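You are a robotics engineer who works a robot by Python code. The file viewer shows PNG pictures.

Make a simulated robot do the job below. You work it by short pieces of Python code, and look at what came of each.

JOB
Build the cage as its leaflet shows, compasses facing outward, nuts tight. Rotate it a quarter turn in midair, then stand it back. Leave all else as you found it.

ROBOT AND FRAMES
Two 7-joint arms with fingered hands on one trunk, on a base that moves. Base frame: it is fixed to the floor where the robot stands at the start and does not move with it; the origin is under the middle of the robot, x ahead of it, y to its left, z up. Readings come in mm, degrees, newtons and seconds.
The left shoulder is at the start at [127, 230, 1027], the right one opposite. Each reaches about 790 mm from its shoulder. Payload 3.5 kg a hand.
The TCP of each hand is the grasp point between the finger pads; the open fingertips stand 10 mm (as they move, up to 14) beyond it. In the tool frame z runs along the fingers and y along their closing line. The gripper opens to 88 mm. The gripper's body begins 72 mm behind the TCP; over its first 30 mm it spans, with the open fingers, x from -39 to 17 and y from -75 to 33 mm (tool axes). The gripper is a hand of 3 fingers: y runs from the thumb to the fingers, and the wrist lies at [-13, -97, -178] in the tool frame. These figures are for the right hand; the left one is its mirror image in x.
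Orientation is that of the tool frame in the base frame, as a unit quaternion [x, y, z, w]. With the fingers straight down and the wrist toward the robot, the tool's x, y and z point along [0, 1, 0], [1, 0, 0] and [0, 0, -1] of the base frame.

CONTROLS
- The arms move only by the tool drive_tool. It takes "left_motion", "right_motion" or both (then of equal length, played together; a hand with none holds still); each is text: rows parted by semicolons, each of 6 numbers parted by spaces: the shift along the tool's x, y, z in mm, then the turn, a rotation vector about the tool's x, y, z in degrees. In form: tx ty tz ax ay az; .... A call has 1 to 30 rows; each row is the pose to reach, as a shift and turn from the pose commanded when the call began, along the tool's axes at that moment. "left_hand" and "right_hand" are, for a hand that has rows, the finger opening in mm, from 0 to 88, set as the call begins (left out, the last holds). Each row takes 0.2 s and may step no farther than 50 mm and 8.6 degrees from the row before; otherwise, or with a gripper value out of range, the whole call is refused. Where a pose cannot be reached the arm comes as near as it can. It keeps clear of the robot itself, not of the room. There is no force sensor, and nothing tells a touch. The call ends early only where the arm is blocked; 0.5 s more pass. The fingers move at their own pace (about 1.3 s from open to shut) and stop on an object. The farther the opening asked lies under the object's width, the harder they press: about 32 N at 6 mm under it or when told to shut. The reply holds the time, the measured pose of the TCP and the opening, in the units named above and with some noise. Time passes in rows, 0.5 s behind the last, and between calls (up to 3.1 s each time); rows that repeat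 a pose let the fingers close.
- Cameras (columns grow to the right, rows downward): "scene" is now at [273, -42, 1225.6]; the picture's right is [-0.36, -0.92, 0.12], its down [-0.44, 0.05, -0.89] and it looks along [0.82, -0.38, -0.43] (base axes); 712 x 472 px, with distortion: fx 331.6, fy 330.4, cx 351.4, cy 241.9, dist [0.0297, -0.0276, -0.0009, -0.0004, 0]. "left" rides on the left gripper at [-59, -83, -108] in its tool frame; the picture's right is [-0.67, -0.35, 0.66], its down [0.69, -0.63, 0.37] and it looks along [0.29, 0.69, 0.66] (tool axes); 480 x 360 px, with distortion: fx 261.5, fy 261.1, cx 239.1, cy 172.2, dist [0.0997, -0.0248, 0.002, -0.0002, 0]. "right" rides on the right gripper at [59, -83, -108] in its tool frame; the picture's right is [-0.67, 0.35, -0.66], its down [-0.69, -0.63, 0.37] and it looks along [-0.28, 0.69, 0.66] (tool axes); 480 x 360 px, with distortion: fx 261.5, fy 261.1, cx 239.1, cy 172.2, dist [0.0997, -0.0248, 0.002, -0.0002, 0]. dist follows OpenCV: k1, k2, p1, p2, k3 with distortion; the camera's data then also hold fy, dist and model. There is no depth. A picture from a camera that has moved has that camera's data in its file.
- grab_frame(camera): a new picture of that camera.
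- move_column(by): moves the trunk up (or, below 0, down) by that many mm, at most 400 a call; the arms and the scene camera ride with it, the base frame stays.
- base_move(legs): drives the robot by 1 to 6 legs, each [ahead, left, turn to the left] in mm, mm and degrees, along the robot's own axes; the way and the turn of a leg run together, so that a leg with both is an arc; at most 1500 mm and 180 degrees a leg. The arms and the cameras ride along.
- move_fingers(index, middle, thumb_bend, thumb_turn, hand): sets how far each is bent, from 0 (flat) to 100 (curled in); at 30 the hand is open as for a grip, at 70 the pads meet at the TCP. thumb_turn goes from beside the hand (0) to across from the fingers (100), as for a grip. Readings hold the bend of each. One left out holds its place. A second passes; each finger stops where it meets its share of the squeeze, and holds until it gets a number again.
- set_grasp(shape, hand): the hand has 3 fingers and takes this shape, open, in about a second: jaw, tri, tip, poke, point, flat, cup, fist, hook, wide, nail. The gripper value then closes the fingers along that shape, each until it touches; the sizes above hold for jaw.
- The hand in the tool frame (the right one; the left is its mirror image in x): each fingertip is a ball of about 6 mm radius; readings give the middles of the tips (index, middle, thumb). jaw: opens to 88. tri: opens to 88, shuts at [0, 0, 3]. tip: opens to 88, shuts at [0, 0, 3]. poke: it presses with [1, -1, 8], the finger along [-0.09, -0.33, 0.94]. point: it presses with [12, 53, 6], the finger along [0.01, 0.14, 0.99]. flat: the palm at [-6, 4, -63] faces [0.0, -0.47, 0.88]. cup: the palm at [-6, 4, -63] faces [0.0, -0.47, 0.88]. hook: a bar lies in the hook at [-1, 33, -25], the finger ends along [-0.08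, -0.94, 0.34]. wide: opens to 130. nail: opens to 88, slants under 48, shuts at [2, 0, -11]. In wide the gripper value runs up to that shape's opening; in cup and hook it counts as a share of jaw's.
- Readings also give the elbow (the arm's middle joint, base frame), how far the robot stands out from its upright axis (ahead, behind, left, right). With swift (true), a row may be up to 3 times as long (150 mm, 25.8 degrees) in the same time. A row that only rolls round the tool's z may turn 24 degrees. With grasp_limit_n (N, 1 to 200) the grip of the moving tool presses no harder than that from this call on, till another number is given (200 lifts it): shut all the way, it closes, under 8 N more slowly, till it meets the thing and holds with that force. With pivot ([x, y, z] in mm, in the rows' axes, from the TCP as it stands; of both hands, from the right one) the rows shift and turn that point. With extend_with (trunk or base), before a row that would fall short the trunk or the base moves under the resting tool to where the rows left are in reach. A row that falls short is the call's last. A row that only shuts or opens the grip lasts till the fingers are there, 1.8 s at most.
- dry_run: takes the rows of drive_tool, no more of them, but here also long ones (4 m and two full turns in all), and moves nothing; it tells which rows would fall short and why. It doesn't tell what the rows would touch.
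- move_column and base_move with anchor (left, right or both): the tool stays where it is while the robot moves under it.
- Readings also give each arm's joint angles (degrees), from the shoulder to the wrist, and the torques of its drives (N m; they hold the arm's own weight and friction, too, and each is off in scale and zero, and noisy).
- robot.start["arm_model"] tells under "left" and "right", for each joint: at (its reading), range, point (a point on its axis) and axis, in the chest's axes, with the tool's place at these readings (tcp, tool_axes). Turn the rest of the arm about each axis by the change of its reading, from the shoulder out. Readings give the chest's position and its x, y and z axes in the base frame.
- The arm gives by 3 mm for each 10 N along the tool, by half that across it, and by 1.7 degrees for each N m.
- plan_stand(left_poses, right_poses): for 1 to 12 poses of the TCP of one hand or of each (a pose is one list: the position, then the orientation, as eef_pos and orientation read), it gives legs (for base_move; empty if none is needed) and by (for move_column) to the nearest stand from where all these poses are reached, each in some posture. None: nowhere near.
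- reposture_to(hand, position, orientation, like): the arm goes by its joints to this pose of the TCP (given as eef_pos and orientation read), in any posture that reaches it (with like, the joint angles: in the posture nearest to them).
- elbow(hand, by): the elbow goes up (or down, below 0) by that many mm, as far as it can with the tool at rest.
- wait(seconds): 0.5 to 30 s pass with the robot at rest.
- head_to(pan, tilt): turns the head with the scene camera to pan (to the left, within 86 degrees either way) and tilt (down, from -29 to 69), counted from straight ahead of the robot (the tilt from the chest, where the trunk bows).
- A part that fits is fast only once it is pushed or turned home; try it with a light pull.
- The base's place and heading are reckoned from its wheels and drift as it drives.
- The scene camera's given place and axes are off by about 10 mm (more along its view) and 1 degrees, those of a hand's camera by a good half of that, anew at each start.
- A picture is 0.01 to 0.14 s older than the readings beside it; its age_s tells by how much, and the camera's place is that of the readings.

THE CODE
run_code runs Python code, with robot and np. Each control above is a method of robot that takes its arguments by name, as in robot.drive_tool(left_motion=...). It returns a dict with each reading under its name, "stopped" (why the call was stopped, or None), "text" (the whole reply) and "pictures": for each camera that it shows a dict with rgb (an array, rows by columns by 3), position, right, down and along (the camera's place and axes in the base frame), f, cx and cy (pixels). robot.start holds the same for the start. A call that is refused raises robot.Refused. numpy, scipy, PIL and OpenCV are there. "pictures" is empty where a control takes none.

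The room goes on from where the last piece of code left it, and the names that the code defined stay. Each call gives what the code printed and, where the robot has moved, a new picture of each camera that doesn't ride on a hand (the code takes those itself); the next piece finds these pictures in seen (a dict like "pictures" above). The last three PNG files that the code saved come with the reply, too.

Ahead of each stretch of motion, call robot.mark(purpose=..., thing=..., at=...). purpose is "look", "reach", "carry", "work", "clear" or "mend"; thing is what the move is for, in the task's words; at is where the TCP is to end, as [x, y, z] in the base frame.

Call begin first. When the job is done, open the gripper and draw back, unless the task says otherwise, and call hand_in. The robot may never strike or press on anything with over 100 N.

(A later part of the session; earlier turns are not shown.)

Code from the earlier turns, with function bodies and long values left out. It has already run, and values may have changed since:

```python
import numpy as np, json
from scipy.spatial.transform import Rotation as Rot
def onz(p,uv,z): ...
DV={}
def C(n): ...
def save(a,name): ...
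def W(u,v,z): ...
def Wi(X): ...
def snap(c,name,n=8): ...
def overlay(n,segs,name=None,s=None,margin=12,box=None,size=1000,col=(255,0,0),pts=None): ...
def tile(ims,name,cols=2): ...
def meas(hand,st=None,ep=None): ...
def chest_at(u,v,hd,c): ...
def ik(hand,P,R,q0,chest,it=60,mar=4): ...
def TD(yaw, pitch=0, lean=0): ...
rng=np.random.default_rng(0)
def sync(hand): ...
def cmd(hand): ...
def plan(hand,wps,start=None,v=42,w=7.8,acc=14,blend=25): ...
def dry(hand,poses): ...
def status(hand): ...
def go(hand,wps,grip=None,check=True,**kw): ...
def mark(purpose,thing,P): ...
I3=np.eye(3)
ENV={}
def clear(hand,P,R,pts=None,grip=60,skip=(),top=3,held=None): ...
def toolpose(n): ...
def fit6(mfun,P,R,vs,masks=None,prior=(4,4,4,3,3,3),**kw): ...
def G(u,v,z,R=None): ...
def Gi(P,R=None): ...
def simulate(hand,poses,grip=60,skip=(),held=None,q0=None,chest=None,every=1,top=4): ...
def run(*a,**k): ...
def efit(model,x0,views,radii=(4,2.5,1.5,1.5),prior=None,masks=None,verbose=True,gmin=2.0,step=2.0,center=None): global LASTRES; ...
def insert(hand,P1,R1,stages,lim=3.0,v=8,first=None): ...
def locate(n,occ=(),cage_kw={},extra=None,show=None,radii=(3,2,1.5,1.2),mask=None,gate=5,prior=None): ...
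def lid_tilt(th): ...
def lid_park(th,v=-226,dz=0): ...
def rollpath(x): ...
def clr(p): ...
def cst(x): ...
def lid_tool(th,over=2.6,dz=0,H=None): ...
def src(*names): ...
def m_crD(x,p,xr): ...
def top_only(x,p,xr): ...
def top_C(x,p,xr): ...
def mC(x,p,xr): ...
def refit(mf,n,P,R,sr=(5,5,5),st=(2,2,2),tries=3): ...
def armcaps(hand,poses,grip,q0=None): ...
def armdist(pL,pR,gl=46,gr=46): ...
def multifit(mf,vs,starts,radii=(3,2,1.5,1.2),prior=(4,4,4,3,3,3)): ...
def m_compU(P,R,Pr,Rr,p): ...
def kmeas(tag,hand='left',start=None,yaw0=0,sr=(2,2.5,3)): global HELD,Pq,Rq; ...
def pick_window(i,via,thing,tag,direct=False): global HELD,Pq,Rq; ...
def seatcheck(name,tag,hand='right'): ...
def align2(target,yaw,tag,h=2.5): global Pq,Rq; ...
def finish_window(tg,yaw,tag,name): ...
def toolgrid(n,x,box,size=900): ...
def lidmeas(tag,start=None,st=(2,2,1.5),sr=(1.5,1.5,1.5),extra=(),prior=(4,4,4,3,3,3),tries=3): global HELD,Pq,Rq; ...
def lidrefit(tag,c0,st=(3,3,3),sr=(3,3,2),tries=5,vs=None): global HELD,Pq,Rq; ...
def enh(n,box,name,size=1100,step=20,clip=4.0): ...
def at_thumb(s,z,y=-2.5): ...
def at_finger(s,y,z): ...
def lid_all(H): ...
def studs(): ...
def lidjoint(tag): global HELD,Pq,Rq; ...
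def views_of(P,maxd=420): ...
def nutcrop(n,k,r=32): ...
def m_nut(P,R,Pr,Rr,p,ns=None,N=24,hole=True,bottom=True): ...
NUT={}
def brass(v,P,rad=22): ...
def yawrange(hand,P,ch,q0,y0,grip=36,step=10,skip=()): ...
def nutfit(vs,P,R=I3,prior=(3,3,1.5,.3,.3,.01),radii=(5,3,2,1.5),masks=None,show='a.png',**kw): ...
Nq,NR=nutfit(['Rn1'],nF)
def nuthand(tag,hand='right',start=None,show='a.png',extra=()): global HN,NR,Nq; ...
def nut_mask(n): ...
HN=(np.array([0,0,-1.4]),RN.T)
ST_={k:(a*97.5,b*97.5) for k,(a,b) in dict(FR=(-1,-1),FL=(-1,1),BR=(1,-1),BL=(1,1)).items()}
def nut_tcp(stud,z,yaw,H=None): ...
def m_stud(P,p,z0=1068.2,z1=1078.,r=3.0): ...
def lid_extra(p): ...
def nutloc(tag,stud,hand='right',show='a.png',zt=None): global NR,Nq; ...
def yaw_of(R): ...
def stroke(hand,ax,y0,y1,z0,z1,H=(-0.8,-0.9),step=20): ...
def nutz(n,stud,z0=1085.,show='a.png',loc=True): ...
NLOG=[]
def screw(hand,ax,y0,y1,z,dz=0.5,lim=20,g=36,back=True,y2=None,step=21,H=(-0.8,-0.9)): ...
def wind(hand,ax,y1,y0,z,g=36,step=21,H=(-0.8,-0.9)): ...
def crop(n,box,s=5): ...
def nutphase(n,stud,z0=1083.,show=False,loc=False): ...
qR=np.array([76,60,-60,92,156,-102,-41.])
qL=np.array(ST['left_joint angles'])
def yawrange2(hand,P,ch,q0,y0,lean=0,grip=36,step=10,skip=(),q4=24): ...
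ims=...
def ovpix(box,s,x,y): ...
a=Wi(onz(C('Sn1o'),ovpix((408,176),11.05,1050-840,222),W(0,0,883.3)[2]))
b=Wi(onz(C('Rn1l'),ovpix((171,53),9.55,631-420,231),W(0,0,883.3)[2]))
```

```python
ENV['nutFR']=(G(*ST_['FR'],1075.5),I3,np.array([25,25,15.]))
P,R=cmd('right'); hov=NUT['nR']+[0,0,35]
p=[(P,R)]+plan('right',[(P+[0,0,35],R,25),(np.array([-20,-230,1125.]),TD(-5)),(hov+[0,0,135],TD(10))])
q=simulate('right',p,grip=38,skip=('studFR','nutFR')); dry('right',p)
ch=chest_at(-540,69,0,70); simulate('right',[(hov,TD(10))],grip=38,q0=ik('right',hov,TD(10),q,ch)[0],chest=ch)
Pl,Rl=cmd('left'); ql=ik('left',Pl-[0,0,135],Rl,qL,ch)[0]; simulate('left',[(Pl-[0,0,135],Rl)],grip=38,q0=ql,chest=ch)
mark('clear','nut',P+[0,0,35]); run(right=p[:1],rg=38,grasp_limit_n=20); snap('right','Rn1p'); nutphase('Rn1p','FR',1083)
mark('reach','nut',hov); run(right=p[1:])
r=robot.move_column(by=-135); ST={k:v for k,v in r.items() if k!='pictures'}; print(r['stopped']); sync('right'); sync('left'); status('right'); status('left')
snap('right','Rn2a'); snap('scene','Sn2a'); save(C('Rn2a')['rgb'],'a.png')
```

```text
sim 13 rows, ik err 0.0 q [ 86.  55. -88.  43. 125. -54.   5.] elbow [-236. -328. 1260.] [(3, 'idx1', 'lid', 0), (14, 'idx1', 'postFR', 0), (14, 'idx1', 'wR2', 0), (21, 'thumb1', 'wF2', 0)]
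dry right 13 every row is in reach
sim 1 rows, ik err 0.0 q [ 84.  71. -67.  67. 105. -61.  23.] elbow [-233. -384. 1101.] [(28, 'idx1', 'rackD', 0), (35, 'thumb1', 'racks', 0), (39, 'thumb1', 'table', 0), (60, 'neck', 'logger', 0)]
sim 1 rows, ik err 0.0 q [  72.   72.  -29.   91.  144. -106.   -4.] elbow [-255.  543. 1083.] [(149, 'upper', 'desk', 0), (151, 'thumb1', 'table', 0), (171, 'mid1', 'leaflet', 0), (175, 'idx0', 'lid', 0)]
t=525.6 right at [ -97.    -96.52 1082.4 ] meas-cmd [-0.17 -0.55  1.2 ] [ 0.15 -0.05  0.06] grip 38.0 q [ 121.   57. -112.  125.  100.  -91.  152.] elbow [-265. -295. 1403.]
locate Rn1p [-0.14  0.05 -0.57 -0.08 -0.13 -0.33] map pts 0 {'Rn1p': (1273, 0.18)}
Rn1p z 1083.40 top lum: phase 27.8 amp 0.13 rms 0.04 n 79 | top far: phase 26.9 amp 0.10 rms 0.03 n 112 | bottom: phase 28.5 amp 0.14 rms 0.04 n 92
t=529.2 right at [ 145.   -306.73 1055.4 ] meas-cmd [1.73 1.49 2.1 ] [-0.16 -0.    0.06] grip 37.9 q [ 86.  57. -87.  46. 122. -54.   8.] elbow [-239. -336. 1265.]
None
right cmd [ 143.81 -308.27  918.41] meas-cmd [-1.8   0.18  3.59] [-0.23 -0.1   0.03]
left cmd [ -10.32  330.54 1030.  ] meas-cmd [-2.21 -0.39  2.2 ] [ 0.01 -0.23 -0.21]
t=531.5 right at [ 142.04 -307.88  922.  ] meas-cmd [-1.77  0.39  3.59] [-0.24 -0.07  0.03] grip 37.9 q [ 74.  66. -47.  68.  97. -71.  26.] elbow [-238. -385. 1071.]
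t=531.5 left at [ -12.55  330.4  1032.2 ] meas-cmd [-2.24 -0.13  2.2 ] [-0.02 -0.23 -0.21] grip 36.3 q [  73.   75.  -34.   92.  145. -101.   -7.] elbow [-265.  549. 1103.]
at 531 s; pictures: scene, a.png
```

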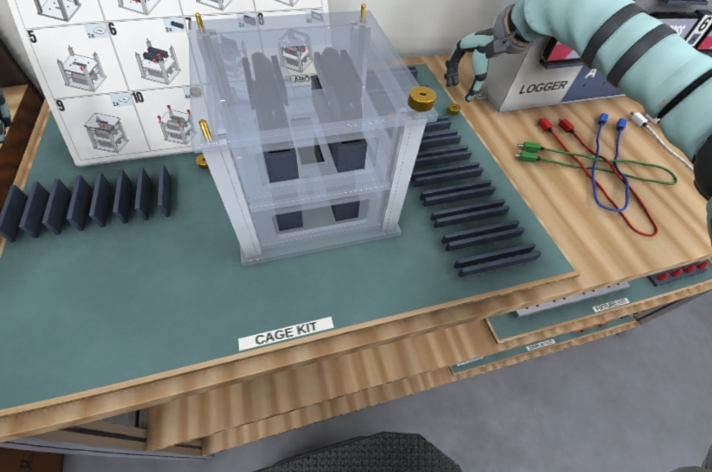

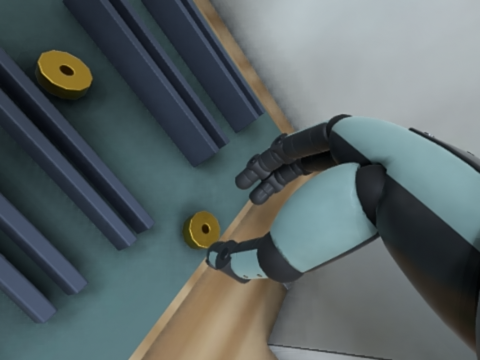

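```python
DV['Rn2a']=np.zeros(6); ims=[]
def nutpick_meas(n,P0,z=883.3):
    DV[n]=np.zeros(6); b=brass(n,P0,16); P=Wi(onz(C(n),b,W(0,0,z-1)[2])); P[2]=z; best=None
    m=nut_mask(n)
    for i in range(6):
        a,R_=fit6(m_nut,P+np.r_[rng.normal(size=2)*1.5*(i>0),0],I3,[n],{n:m},radii=(4,2.5,1.5),prior=(4,4,4,.3,.3,.01),verbose=False); k,r=LASTRES[n]
        if best is None or k/(r+.1)>best[0]: best=(k/(r+.1),a,k,r)
    a=best[1]; c=Wi(C(n)['position']); az=c+(a-c)*(z-c[2])/(a[2]-c[2]); print(n,'free fit',a,best[2:],'on z',az)
    return az,overlay(n,m_nut(a,I3,a,I3,C(n)),size=700,margin=20)
aR,i1=nutpick_meas('Rn2a',NUT['nR']); aB,i2=nutpick_meas('Rn2a',NUT['nB']); tile([i1,i2],'a.png',2); print(toolpose('Rn2a')[0],meas('right')[0])
```

```text
Rn2a free fit [ 143.65 -308.35  881.99] (86, 0.18) on z [ 142.76 -307.94  883.3 ]
Rn2a free fit [ 137.49 -185.71  884.75] (85, 0.22) on z [ 138.43 -184.94  883.3 ]
[ 142.82 -307.48  921.22] [ 142.04 -307.88  922.  ]
at 531 s; pictures: a.png
```

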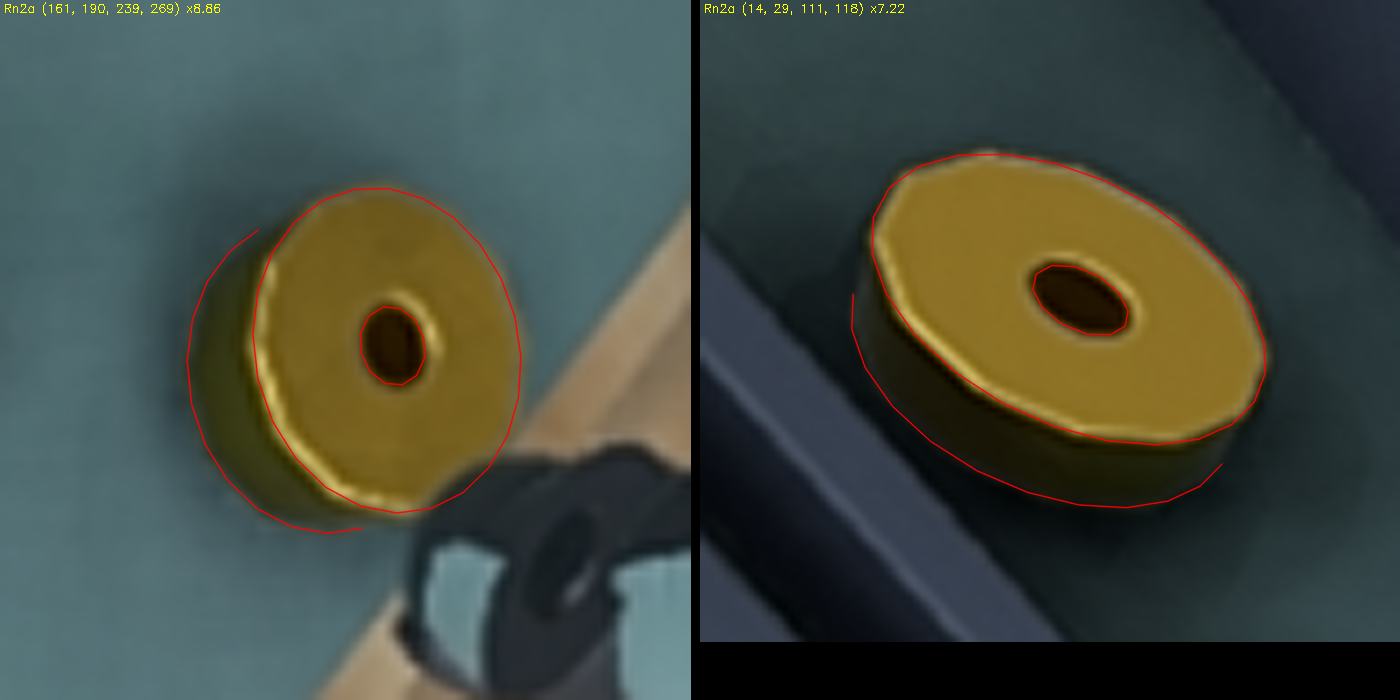

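```python
NUT['nR']=np.array([143.3,-308.2,882.7]); NUT['nB']=np.array([138.2,-185.2,883.3]); H0=np.array([-0.8,-0.9,-1.3])
R=TD(10); T=NUT['nR']-R@H0; off=toolpose('Rn2a')[0]-cmd('right')[0]; print(T,off)
Pc=T-np.r_[off[:2]*0.5,1.0]
mark('reach','nut',Pc); go('right',[(Pc,R,20)],check=False)
snap('right','Rn2b'); DV['Rn2b']=np.zeros(6); Pt,Rt=toolpose('Rn2b')
nuthand('n2b',start=(NUT['nR'],I3))
```

```text
[ 144.05 -307.26  881.4 ] [-0.99  0.79  2.81]
t=532.4 right at [ 144.93 -307.32  881.3 ] meas-cmd [0.39 0.33 0.9 ] [-0.16 -0.    0.06] grip 37.9 q [ 70.  64. -48.  67.  94. -66.  24.] elbow [-237. -385. 1051.]
nut top in tool [-2.02 -1.42 -0.52] axis tilt (x,y) deg [-0.19 -2.56] (87, 0.13) tips [[7.4, 24.9, 2.9], [-8.2, 25.0, 4.3], [-0.4, -26.2, 2.0]]
at 532 s; pictures: scene, a.png
```

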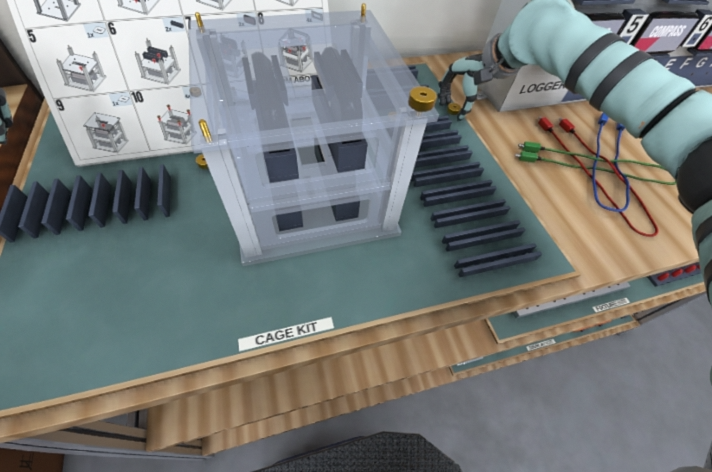

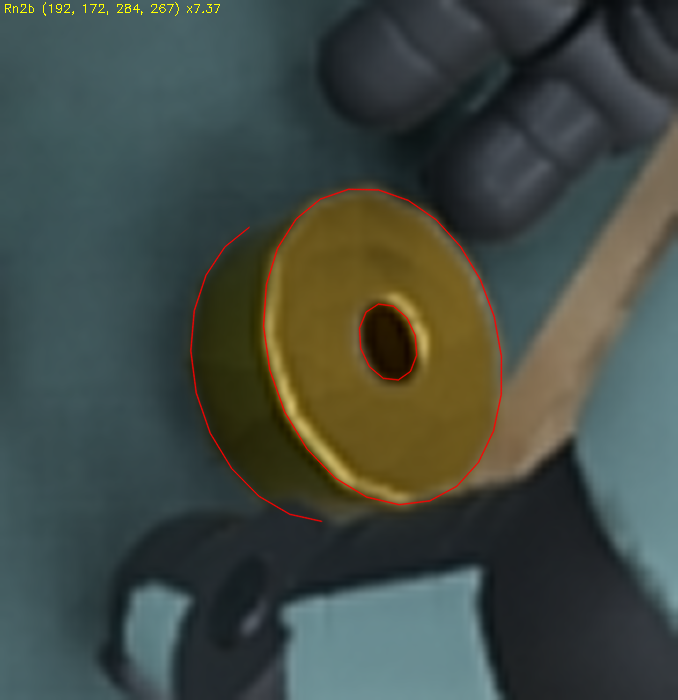

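```python
P,R=cmd('right'); P=P+R@np.array([-0.6,0,0.6]); mark('reach','nut',P)
run(right=[(P,R)]*3,rg=0,grasp_limit_n=20,quiet=True); print(ST['right_gripper_width'],ST['right_fingertips'])
mark('carry','nut',P+[0,0,35]); go('right',[(P+[0,0,35],R,15)],check=False)
nuthand('n2c')
Ph,Rh=nut_tcp('FL',1101,125)
p=plan('right',[(np.array([120,-290,1040.]),TD(15)),(np.array([40,-190,1125.]),TD(40),42,50),(np.array([-80,50,1120.]),TD(112),42,40),(Ph,Rh)])
simulate('right',p,grip=14); dry('right',p)
p2=stroke('right',G(*ST_['FL'],0),125,-55,1085,1085,step=10); q=simulate('right',p,grip=14); simulate('right',p2,q0=q,grip=14,skip=('studFL',))
```

```text
17.7 [[7.8, 13.0, 3.2], [-8.0, 14.9, 2.9], [0.4, -15.0, 2.4]]
t=535.2 right at [ 145.39 -308.48  914.8 ] meas-cmd [ 0.75 -0.24 -0.  ] [-0.25  0.07  0.06] grip 18.2 q [ 73.  66. -47.  68.  96. -70.  26.] elbow [-239. -383. 1066.]
nut top in tool [ 0.31 -2.39  1.74] axis tilt (x,y) deg [-7.   -6.27] (31, 0.18) tips [[7.6, 12.7, 3.3], [-8.0, 14.9, 2.9], [0.4, -15.0, 2.4]]
sim 20 rows, ik err 0.0 q [ 103.   32.  -44.   80.  159. -118.   -5.] elbow [-143. -193. 1138.] [(13, 'thumb1', 'studFL', 19), (17, 'idx1', 'studFL', 18), (23, 'mid1', 'studFL', 17), (24, 'thumb1', 'lid', 19)]
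dry right 20 every row is in reach
sim 20 rows, ik err 0.0 q [ 103.   32.  -44.   80.  159. -118.   -5.] elbow [-143. -193. 1138.] [(13, 'thumb1', 'studFL', 19), (17, 'idx1', 'studFL', 18), (23, 'mid1', 'studFL', 17), (24, 'thumb1', 'lid', 19)]
sim 18 rows, ik err 0.0 q [ 158.   22. -113.   88.  159. -110.  165.] elbow [-274.  -79. 1347.] [(5, 'thumb1', 'lid', 17), (15, 'thumb1', 'postFL', 0), (15, 'thumb1', 'wF2', 0), (16, 'idx1', 'wL2', 13)]
at 535 s; pictures: scene, a.png
```

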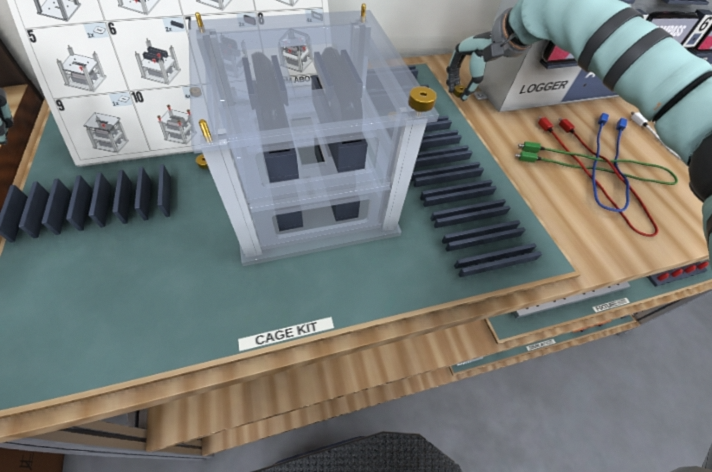

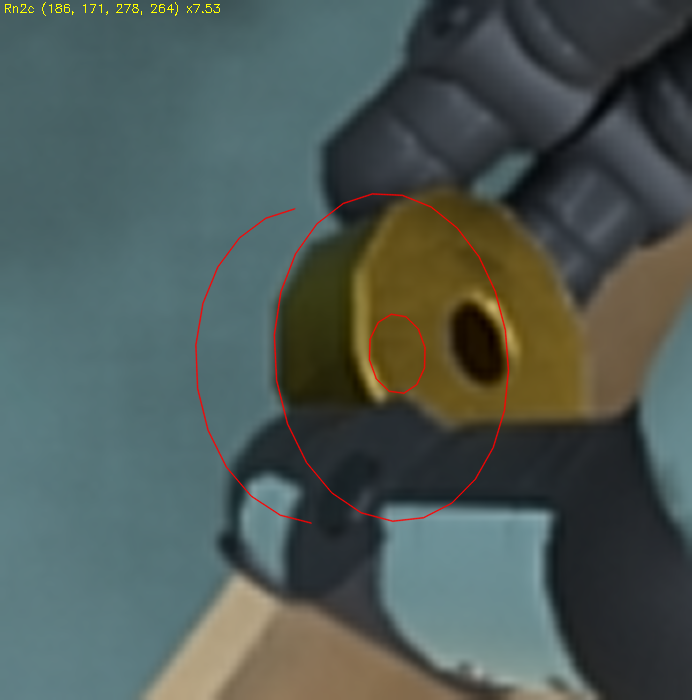

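```python
HUP=np.diag([-1.,1,-1])
def nuthand2(tag,hand='right',show='a.png',snapit=True,H=(-0.8,-0.9,-1.3),N=14):
    global Nq,NR,HN
    n=hand[0].upper()+tag
    if snapit: snap(hand,n)
    DV[n]=np.zeros(6); Pt,Rt=toolpose(n); m=nut_mask(n); res=[]; H=np.array(H)*[1 if hand=='right' else -1,1,1]
    for i in range(N):
        P=Pt+Rt@(H+(rng.normal(size=3)*1.5 if i else 0)); R=Rot.from_rotvec(np.radians(np.r_[rng.normal(size=2)*4,0])*(i>0)).as_matrix()@Rt@HUP
        a,b=fit6(m_nut,P,R,[n],{n:m},radii=(5,3,2,1.5),prior=(2,2,2,8,8,.01),verbose=False); k,r=LASTRES[n]; res.append((k/(r+.25),a,b,k,r))
    _,Nq,NR,k,r=max(res,key=lambda t:t[0]); HN=(Rt.T@(Nq-Pt),Rt.T@NR); ax=HN[1][:,2]
    print('nut top in tool',HN[0],'axis tilt (x,y) deg',np.degrees(np.arctan2(ax[:2],-ax[2])),(k,r),'tips',ST[hand+'_fingertips'])
    if show: overlay(n,m_nut(Nq,NR,Nq,NR,C(n)),show,size=700,margin=25)
nuthand2('n2c',snapit=False)
```

```text
nut top in tool [-2.57 -0.59 -3.57] axis tilt (x,y) deg [-0.34  0.14] (60, 0.21) tips [[7.6, 12.7, 3.3], [-8.0, 14.9, 2.9], [0.4, -15.0, 2.4]]
at 535 s; pictures: a.png
```

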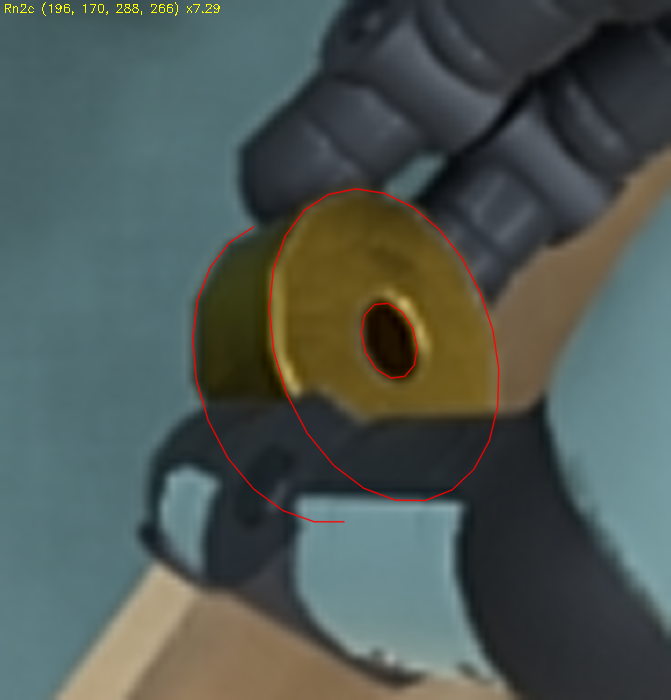

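```python
Ph,Rh=nut_tcp('FL',1099.5,122)
p=plan('right',[(np.array([120,-290,1040.]),TD(15)),(np.array([40,-190,1125.]),TD(40),42,50),(np.array([-80,50,1120.]),TD(110),42,40),(Ph,Rh)])
mark('carry','nut',Ph); run(right=p)
nuthand2('n2d',H=HN[0],show='b.png'); nutloc('n2d','FL')
```

```text
t=540.4 right at [-100.03   98.4  1095.9 ] meas-cmd [-0.18 -0.37 -1.26] [0.17 0.27 0.02] grip 17.6 q [ 102.   34.  -44.   84.  156. -114.   -4.] elbow [-148. -205. 1134.]
nut top in tool [-3.33 -0.68 -3.42] axis tilt (x,y) deg [-0.22 -0.66] (62, 0.15) tips [[7.9, 12.7, 2.5], [-7.3, 13.9, 2.7], [0.4, -15.0, 2.4]]
locate Rn2d [ 0.77  1.38  0.15  0.04  0.02 -0.06] map pts 20 {'Rn2d': (652, 0.2)}
tool shift by locating [ 1.46  0.45 -0.03] | nut top [   0.95   -0.4  1100.17] bottom [   0.73   -0.2  1085.17] axis [ 0.85 -0.73]
at 540 s; pictures: scene, b.png, a.png
```

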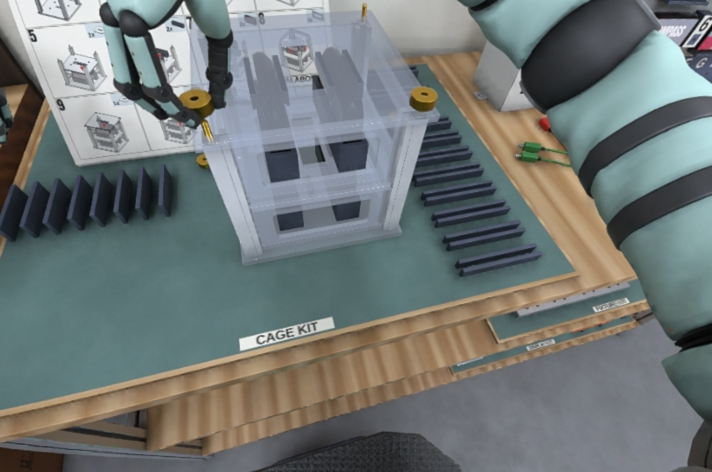

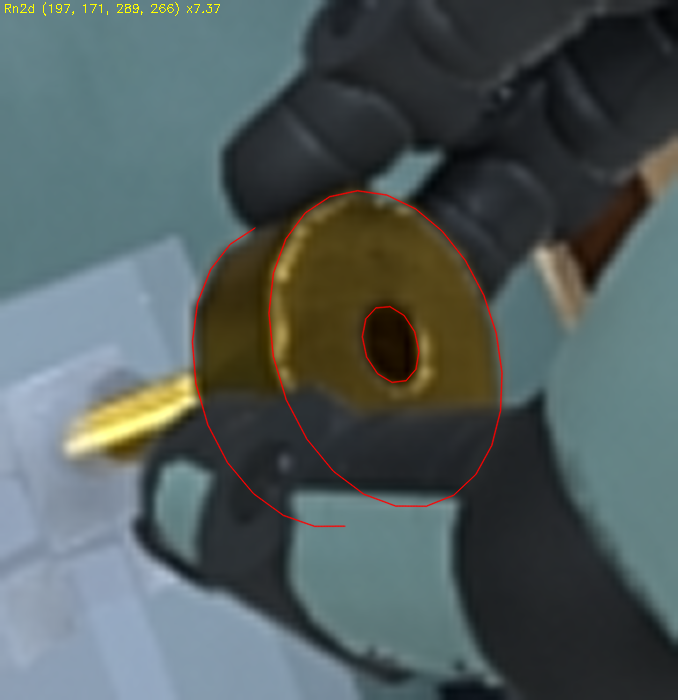

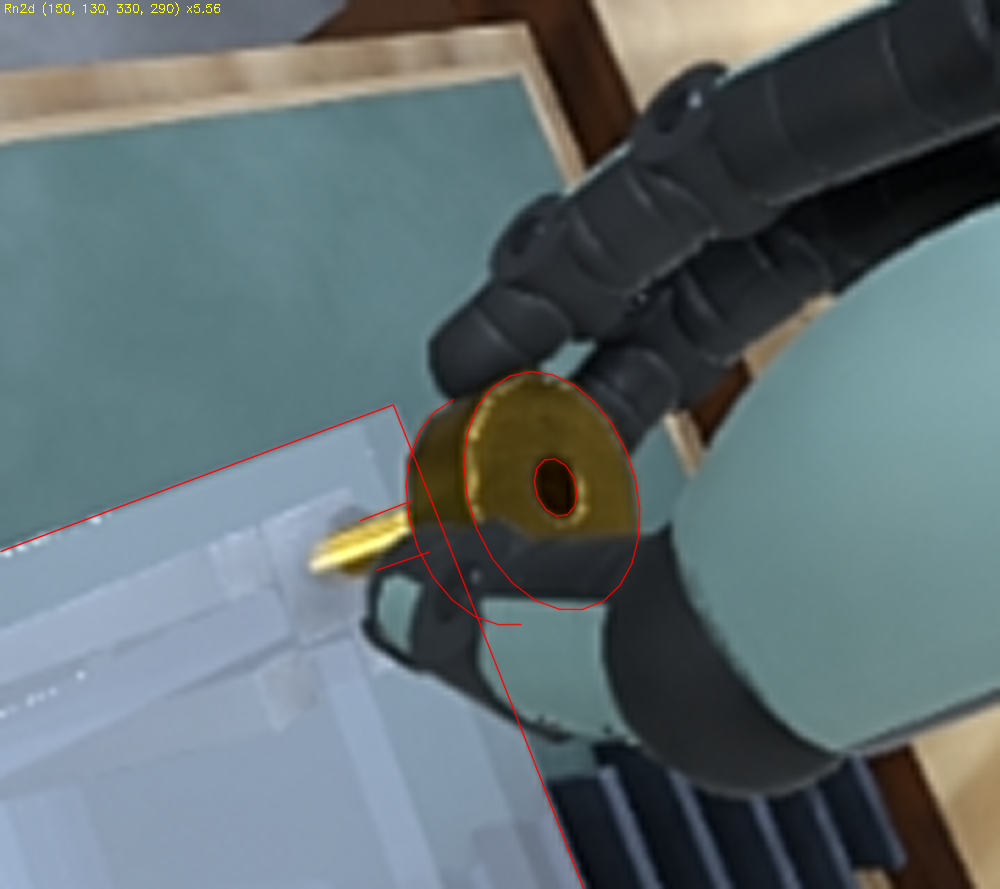

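```python
snap('scene','Sn2d'); locate('Sn2d',[],extra=lid_extra)
a,b=nutfit(['Rn2d','Sn2d'],Nq,NR,prior=(3,3,3,2,2,.01),radii=(3,2,1.5),masks={v:nut_mask(v) for v in('Rn2d','Sn2d')},show='b.png'); e=Gi(a)-[*ST_['FL'],0]; print(e,a[2])
e1=Gi(Nq)-[*ST_['FL'],0]; err=(e+e1)[:2]/2; print(err)
if np.linalg.norm(err)<2:
    P,R=cmd('right'); P1=P-np.r_[err,0]; ztop=(a[2]+Nq[2])/2; d=ztop-1086.9; mark('carry','nut',P1-[0,0,d])
    print(insert('right',P1,R,[d-4,d+1],lim=3.5,v=6))
    nuthand2('n2e',H=HN[0],show=None); nutloc('n2e','FL')
```

```text
locate Sn2d [ 0.09  0.71  0.19  0.07  0.01 -0.09] map pts 93 {'Sn2d': (1796, 0.18)}
nut [ -96.51  100.57 1099.89] [ 1.58  0.44 31.91] {'Rn2d': (61, 0.36), 'Sn2d': (75, 0.29)}
[   0.85    0.93 1098.66] 1099.8881599317838
[0.9  0.27]
  down 9.743867551855146: give [0.04 0.18 0.68] F [-1.2   0.31 -0.61]
  down 14.743867551855146: give [-0.62 -0.35  0.28] F [-0.38  1.97 -1.64]
True
nut top in tool [-3.53 -0.76 -3.19] axis tilt (x,y) deg [ 0.29 -1.98] (57, 0.13) tips [[7.3, 11.6, 2.7], [-7.7, 13.7, 2.1], [0.4, -15.0, 2.4]]
locate Rn2e [ 0.93  2.94 -0.05  0.05  0.   -0.08] map pts 21 {'Rn2e': (664, 0.19)}
tool shift by locating [ 2.93  0.13 -0.38] | nut top [   0.22   -0.29 1085.88] bottom [  -0.07    0.24 1070.89] axis [ 1.12 -2.01]
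at 542 s; pictures: scene, b.png, a.png
```

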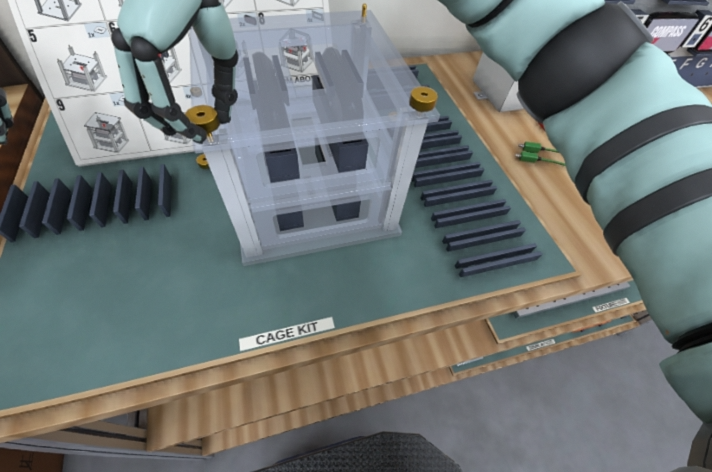

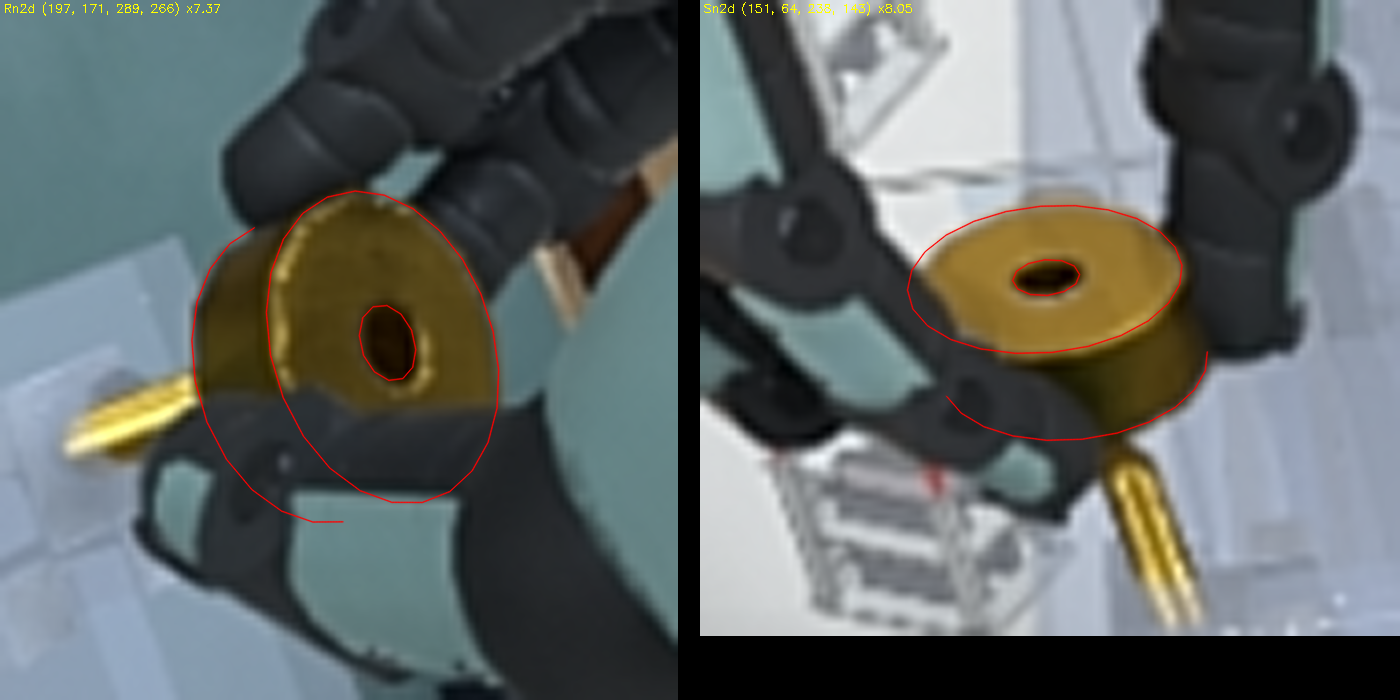

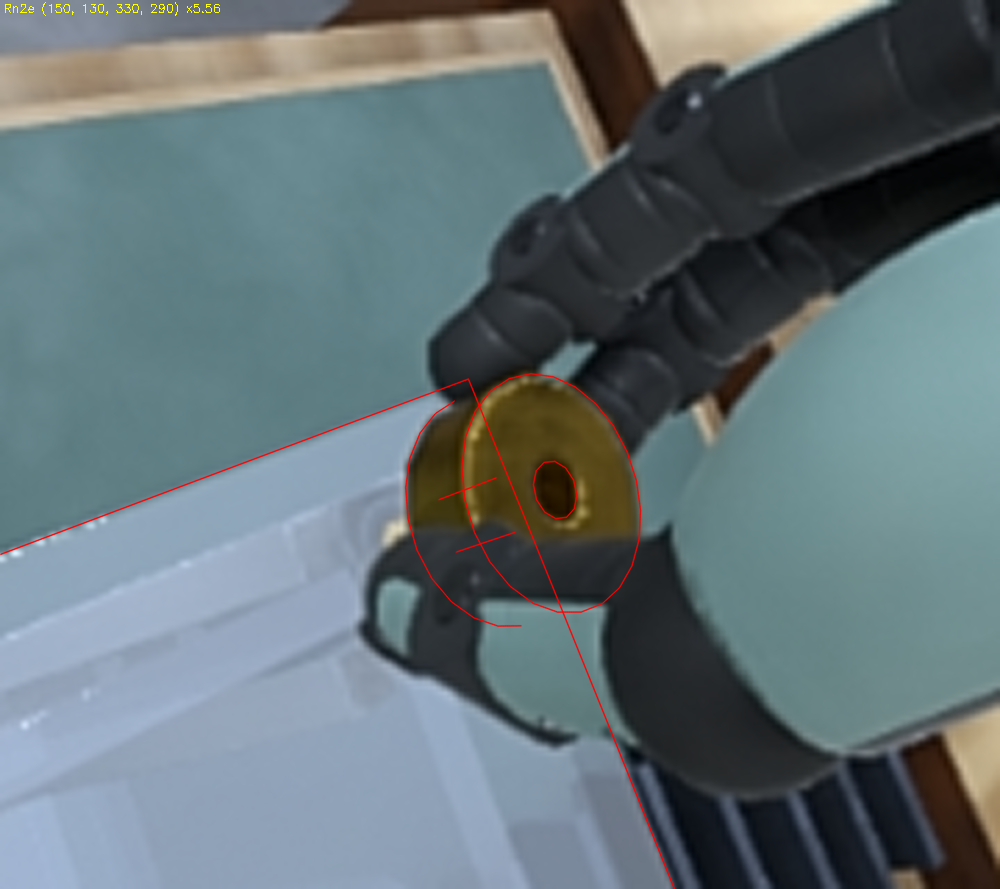

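```python
P,R=cmd('right'); Hh=np.array([-3.3,-0.75]); A0=P+R@np.r_[Hh,0]; AX2=G(*ST_['FL'],0)-[1.5,0.5,0]; print(A0,AX2,P)
p=stroke('right',(A0+AX2)/2,122,-52,P[2]-.5,P[2]-1.8,H=Hh,step=20)
assert dry('right',p); mark('work','nut',p[-1][0]); run(right=p); print(ST['right_joint torques'],ST['right_fingertips'],ST["right joints allow a turn about the tool's z of"])
wind('right',AX2,-52,125,1084.6); status('right'); print(ST["right joints allow a turn about the tool's z of"]); snap('right','Rn2f'); nutz('Rn2f','FL',1086.3);
```

```text
[ -97.55   99.62 1082.42] [-98.85  99.14   1.23] [-100.74   98.51 1082.42]
dry right 9 every row is in reach
t=544.0 right at [ -93.5   101.65 1080.5 ] meas-cmd [ 1.64  0.84 -0.12] [-0.08 -0.14 -0.21] grip 17.3 q [ 154.   25. -106.   90.  155. -116.  170.] elbow [-256.  -98. 1338.]
[13.32, 4.43, 2.3, -1.88, 0.01, -1.15, 0.01] [[7.9, 11.2, 2.1], [-7.5, 13.0, 2.2], [0.5, -15.6, 1.4]] [10.0, -180.0]
Traceback (most recent call last):
  File "code316", line 4, in <module>
    wind('right',AX2,-52,125,1084.6); status('right'); print(ST["right joints allow a turn about the tool's z of"]); snap('right','Rn2f'); nutz('Rn2f','FL',1086.3);
    ~~~~^^^^^^^^^^^^^^^^^^^^^^^^^^^^
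  File "code296", line 11, in wind
    run(**{hand:p,hand[0]+'g':g},quiet=True)
    ~~~^^^^^^^^^^^^^^^^^^^^^^^^^^^^^^^^^^^^^
  File "code30", line 12, in run
    with contextlib.redirect_stdout(s): return _run(*a,**k)
                                               ~~~~^^^^^^^^
  File "code23", line 67, in run
    r=robot.drive_tool(**args); ST={k_:v_ for k_,v_ in r.items() if k_!='pictures'}
Refused: row 2 steps farther than a row can; nothing moved
at 544 s; pictures: scene
```

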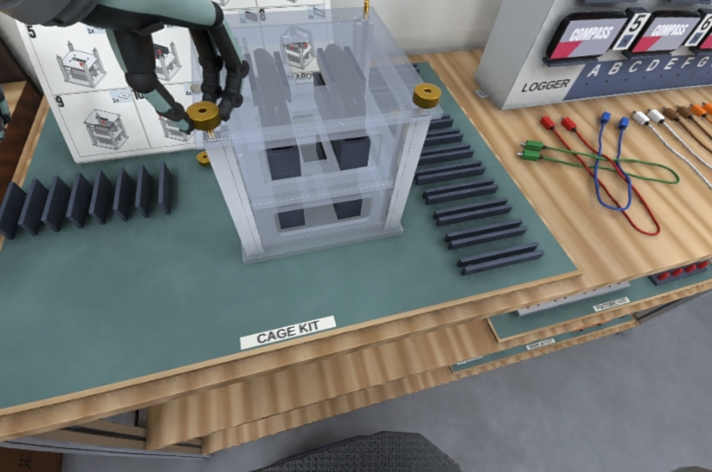

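```python
def stroke2(hand,ax,y1,z1,H=(-1.2,-0.8),step=21):
    P,R=cmd(hand); y0=yaw_of(R); H=np.r_[H,0]*[1 if hand=='right' else -1,1,1]; a0=P+R@H; a1=np.r_[ax[:2],z1]; n=int(np.ceil(abs(y1-y0)/step)); out=[]
    for f in np.arange(1,n+1)/n:
        Rr=TD(y0+f*(y1-y0)); out.append((a0+f*(a1-a0)-Rr@H,Rr))
    return out
def wind2(hand,ax,y,z,g=36):
    p=[cmd(hand)]+stroke2(hand,ax,y,z); mark('work','nut',p[-1][0]); run(**{hand:p,hand[0]+'g':g},quiet=True)
def screw2(hand,ax,y,z,lim=20,step=21,grip=True):
    p=([cmd(hand)] if grip else [])+stroke2(hand,ax,y,z,step=step); mark('work','nut',p[-1][0]); run(**{hand:p,hand[0]+'g':0 if grip else None},grasp_limit_n=lim,quiet=True)
    Pm,Rm=meas(hand); Pc,Rc=cmd(hand); NLOG.append(ST); s=1 if hand=='right' else -1
    print('stroke end t=%.1f'%ST['time_s'],'give',Pm-Pc,'turn give %.2f'%np.degrees(Rot.from_matrix(Rm@Rc.T).as_rotvec())[2],'tq',ST[hand+'_joint torques'][4:],'w',ST[hand+'_gripper_width'],ST[hand+'_fingertips'])
    return abs(ST[hand+'_fingertips'][2][0])>4.5
wind2('right',AX2,125,1084.6); status('right'); print(ST["right joints allow a turn about the tool's z of"]); snap('right','Rn2f'); nutz('Rn2f','FL',1086.3); nutphase('Rn2f','FL',1086.3)
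```

```text
t=547.5 right at [ -98.68   99.55 1085.6 ] meas-cmd [1.61 0.45 1.  ] [0.53 0.25 0.32] grip 36.4 q [ 101.   33.  -44.   83.  157. -115.   -7.] elbow [-146. -205. 1128.]
[180.0, -10.0]
locate Rn2f [ 1.4   2.41  0.33  0.03  0.08 -0.07] map pts 24 {'Rn2f': (553, 0.17)}
Rn2f nut top [   0.24   -0.7  1085.59] z 1086.82 {'Rn2f': (85, 0.22)}
Rn2f z 1087.56 top lum: phase 26.3 amp 0.07 rms 0.06 n 73 | top far: phase 29.4 amp 0.07 rms 0.02 n 113 | bottom: phase 29.2 amp 0.17 rms 0.04 n 76
at 547 s; pictures: scene, a.png
```

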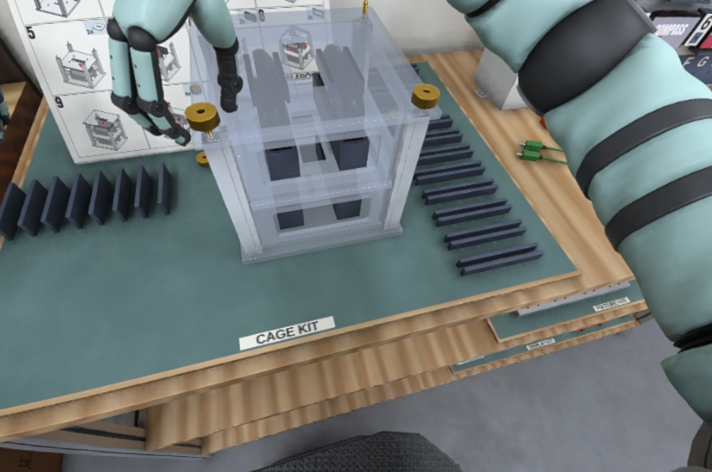

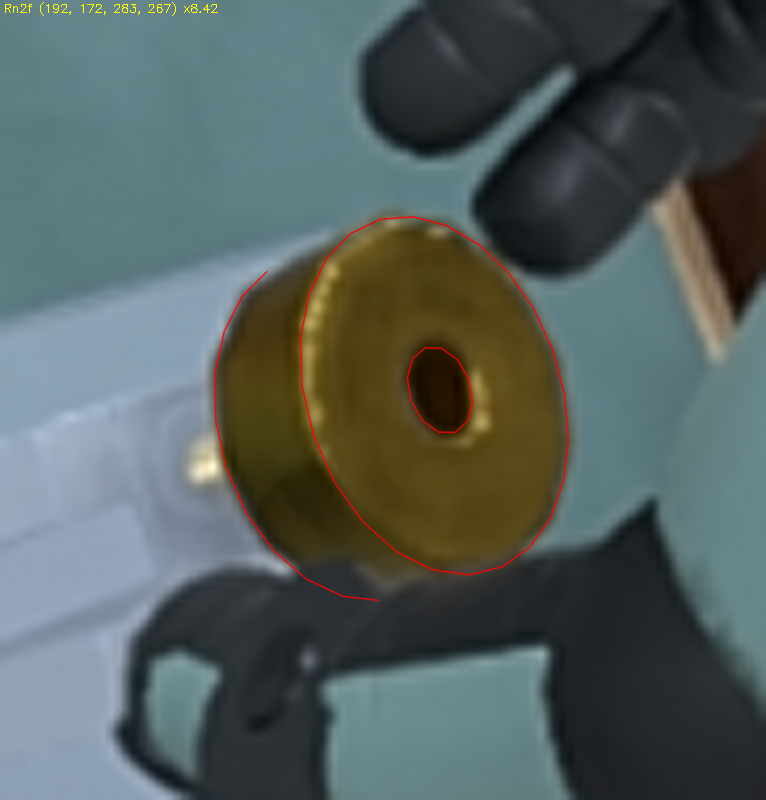

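```python
z=1084.6
for i in range(7):
    tight=screw2('right',AX2,-52,z-0.5); z-=0.5
    if tight: print('resists'); break
    wind2('right',AX2,125,z); n='Rn2g%d'%i; snap('right',n); nutz(n,'FL',z+1.8); nutphase(n,'FL',z+1.8)
```

```text
stroke end t=550.7 give [1.17 1.33 0.4 ] turn give -0.11 tq [0.0, -1.6, -0.02] w 14.0 [[8.3, 11.6, 2.9], [-7.8, 12.7, 3.6], [3.3, -14.9, 2.4]]
locate Rn2g0 [ 1.25  1.8  -0.3   0.09 -0.05 -0.09] map pts 17 {'Rn2g0': (560, 0.2)}
Rn2g0 nut top [   0.1    -0.16 1084.54] z 1085.77 {'Rn2g0': (75, 0.2)}
Rn2g0 z 1085.94 top lum: phase 3.0 amp 0.17 rms 0.09 n 92 | top far: phase 3.4 amp 0.09 rms 0.02 n 112 | bottom: phase 3.9 amp 0.14 rms 0.02 n 69
stroke end t=557.3 give [2.27 0.49 0.3 ] turn give 0.15 tq [0.62, -0.52, -0.01] w 12.2 [[7.1, 10.8, 3.1], [-6.0, 14.1, 3.6], [0.8, -16.2, 3.1]]
locate Rn2g1 [ 0.7   2.86  0.22  0.11  0.   -0.06] map pts 17 {'Rn2g1': (547, 0.22)}
Rn2g1 nut top [   0.14   -0.48 1084.4 ] z 1085.64 {'Rn2g1': (83, 0.3)}
Rn2g1 z 1086.23 top lum: phase 7.9 amp 0.10 rms 0.08 n 88 | top far: phase 8.6 amp 0.08 rms 0.02 n 112 | bottom: phase 8.6 amp 0.15 rms 0.04 n 71
stroke end t=563.9 give [1.81 0.85 0.3 ] turn give -0.11 tq [-0.07, -1.43, -0.03] w 15.2 [[7.4, 11.6, 2.8], [-8.7, 13.8, 3.6], [1.8, -15.2, 1.6]]
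locate Rn2g2 [ 1.78  1.31  0.32  0.09  0.07 -0.08] map pts 21 {'Rn2g2': (548, 0.2)}
Rn2g2 nut top [   0.19   -0.43 1083.94] z 1085.17 {'Rn2g2': (76, 0.28)}
Rn2g2 z 1085.63 top lum: phase 5.4 amp 0.06 rms 0.06 n 75 | top far: phase 6.1 amp 0.10 rms 0.03 n 112 | bottom: phase 6.6 amp 0.19 rms 0.04 n 71
stroke end t=570.5 give [ 1.21  1.72 -0.5 ] turn give -0.00 tq [-0.02, -1.72, -0.01] w 13.3 [[8.6, 10.2, 2.8], [-7.6, 14.4, 2.6], [1.5, -15.8, 1.6]]
locate Rn2g3 [ 0.7   2.95  0.13  0.07  0.03 -0.08] map pts 22 {'Rn2g3': (538, 0.21)}
Rn2g3 nut top [   0.3    -0.54 1083.44] z 1084.67 {'Rn2g3': (76, 0.26)}
Rn2g3 z 1085.20 top lum: phase 12.1 amp 0.10 rms 0.05 n 64 | top far: phase 11.8 amp 0.06 rms 0.03 n 112 | bottom: phase 10.8 amp 0.15 rms 0.04 n 70
stroke end t=577.1 give [ 2.08  1.42 -0.6 ] turn give 0.15 tq [0.15, -0.85, 0.0] w 13.8 [[7.4, 10.6, 3.4], [-9.4, 12.8, 3.7], [1.1, -15.8, 1.8]]
locate Rn2g4 [ 2.37  2.23  0.19  0.1   0.06 -0.09] map pts 21 {'Rn2g4': (547, 0.22)}
Rn2g4 nut top [   0.16   -0.48 1082.9 ] z 1084.13 {'Rn2g4': (83, 0.35)}
Rn2g4 z 1084.78 top lum: phase 11.2 amp 0.19 rms 0.05 n 69 | top far: phase 14.7 amp 0.10 rms 0.02 n 112 | bottom: phase 15.7 amp 0.16 rms 0.03 n 68
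stroke end t=583.5 give [4.09 1.38 0.5 ] turn give 0.15 tq [1.0, -0.91, -0.14] w 13.5 [[8.1, 10.0, 3.3], [-8.9, 13.2, 3.1], [2.4, -14.9, 1.8]]
locate Rn2g5 [ 1.23  2.83 -0.4  -0.01 -0.01 -0.07] map pts 18 {'Rn2g5': (559, 0.2)}
Rn2g5 nut top [   0.17   -0.27 1082.28] z 1083.51 {'Rn2g5': (82, 0.21)}
Rn2g5 z 1083.70 top lum: phase 21.5 amp 0.12 rms 0.04 n 74 | top far: phase 16.4 amp 0.08 rms 0.03 n 112 | bottom: phase 18.2 amp 0.12 rms 0.03 n 72
stroke end t=590.1 give [1.67 0.46 0.2 ] turn give -0.36 tq [0.67, -1.5, -0.1] w 15.4 [[7.2, 10.5, 3.1], [-7.8, 12.8, 2.4], [2.3, -14.6, 1.9]]
locate Rn2g6 [ 1.3   2.13  0.02  0.12  0.02 -0.04] map pts 23 {'Rn2g6': (546, 0.2)}
Rn2g6 nut top [   0.22   -0.71 1082.26] z 1083.49 {'Rn2g6': (78, 0.22)}
Rn2g6 z 1084.17 top lum: phase 3.7 amp 0.07 rms 0.06 n 79 | top far: phase 0.2 amp 0.07 rms 0.02 n 112 | bottom: phase 29.8 amp 0.15 rms 0.04 n 71
at 594 s; pictures: scene, a.png
```

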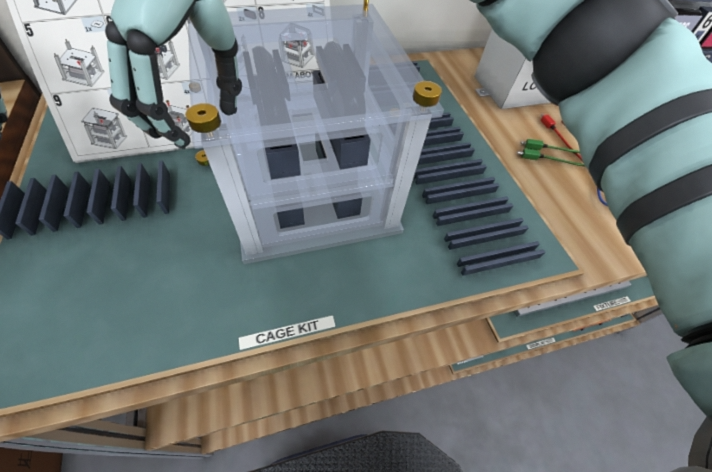

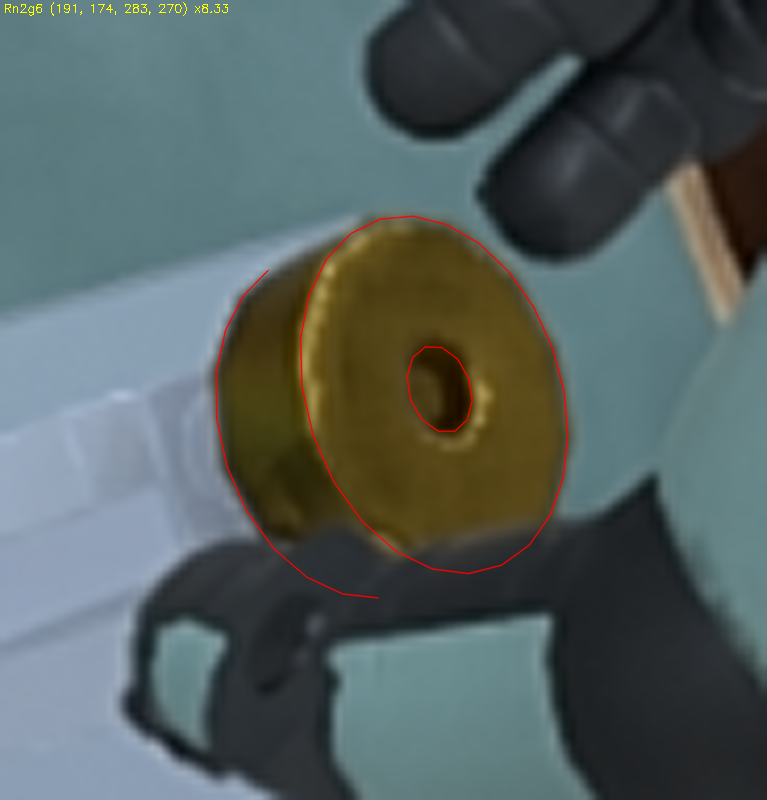

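```python
print(z,ST['right_joint torques']); y=125
for i in range(4):
    y-=44; screw2('right',AX2,y,z-0.1,lim=200,grip=(i==0),step=15); n='Rn2h%d'%i; snap('right',n); nutphase(n,'FL',1083)
    if ST['right_fingertips'][2][0]<-4: break
print(y); save(crop(n,(170,160,310,290),6),'a.png')
```

```text
1081.1 [21.53, 2.33, 6.72, -0.04, 0.3, 0.38, 0.11]
stroke end t=595.5 give [-4.44  2.63 -0.4 ] turn give 0.39 tq [-2.19, -1.71, -0.14] w 11.6 [[3.2, 8.2, 3.8], [-9.8, 11.7, 2.9], [6.6, -10.0, 1.4]]
locate Rn2h0 [ 1.47  0.99 -0.03  0.03 -0.03 -0.11] map pts 13 {'Rn2h0': (898, 0.17)}
Rn2h0 z 1082.88 top lum: phase 20.3 amp 0.07 rms 0.03 n 44 | top far: phase 15.5 amp 0.07 rms 0.01 n 58 | bottom: phase 26.6 amp 0.12 rms 0.10 n 73
stroke end t=596.6 give [ 2.83  2.09 -0.5 ] turn give 0.18 tq [1.41, -1.33, -0.1] w 0.3 [[7.1, 1.0, 3.5], [-7.2, 2.7, 2.4], [10.3, 1.1, -2.4]]
locate Rn2h1 [ 0.73  0.27  1.55 -0.24 -0.01  0.02] map pts 112 {'Rn2h1': (369, 0.19)}
Rn2h1 z 1083.10 top lum: phase 20.6 amp 0.30 rms 0.25 n 75 | top far: phase 2.7 amp 0.09 rms 0.03 n 42 | bottom: phase 25.8 amp 0.10 rms 0.06 n 37
stroke end t=597.7 give [ 4.51 -0.3   0.2 ] turn give 0.06 tq [2.69, 0.57, -0.09] w 0.3 [[7.0, 0.1, 3.2], [-7.5, 1.8, 2.8], [9.9, 0.4, -0.3]]
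locate Rn2h2 [ 0.91 -0.28  1.78  0.    0.08  0.01] map pts 129 {'Rn2h2': (1268, 0.3)}
Rn2h2 z 1082.09 top lum: phase 4.8 amp 0.84 rms 0.31 n 71 | top far: phase 17.9 amp 0.20 rms 0.05 n 41 | bottom: phase 16.5 amp 1.24 rms 0.06 n 36
stroke end t=598.8 give [ 6.56 -1.65 -1.7 ] turn give 0.13 tq [3.58, 1.21, -0.28] w 0.3 [[7.0, 0.1, 3.2], [-7.0, 0.5, 3.4], [9.9, 0.4, -0.3]]
locate Rn2h3 [-0.12  1.68 -1.08 -0.42  0.05 -0.07] map pts 9 {'Rn2h3': (1066, 0.28)}
Rn2h3 z 1082.91 top lum: phase 17.3 amp 0.11 rms 0.04 n 46 | top far: phase 9.2 amp 0.27 rms 0.14 n 50 | bottom: phase 9.6 amp 0.33 rms 0.20 n 49
-51
at 599 s; pictures: scene, a.png
```

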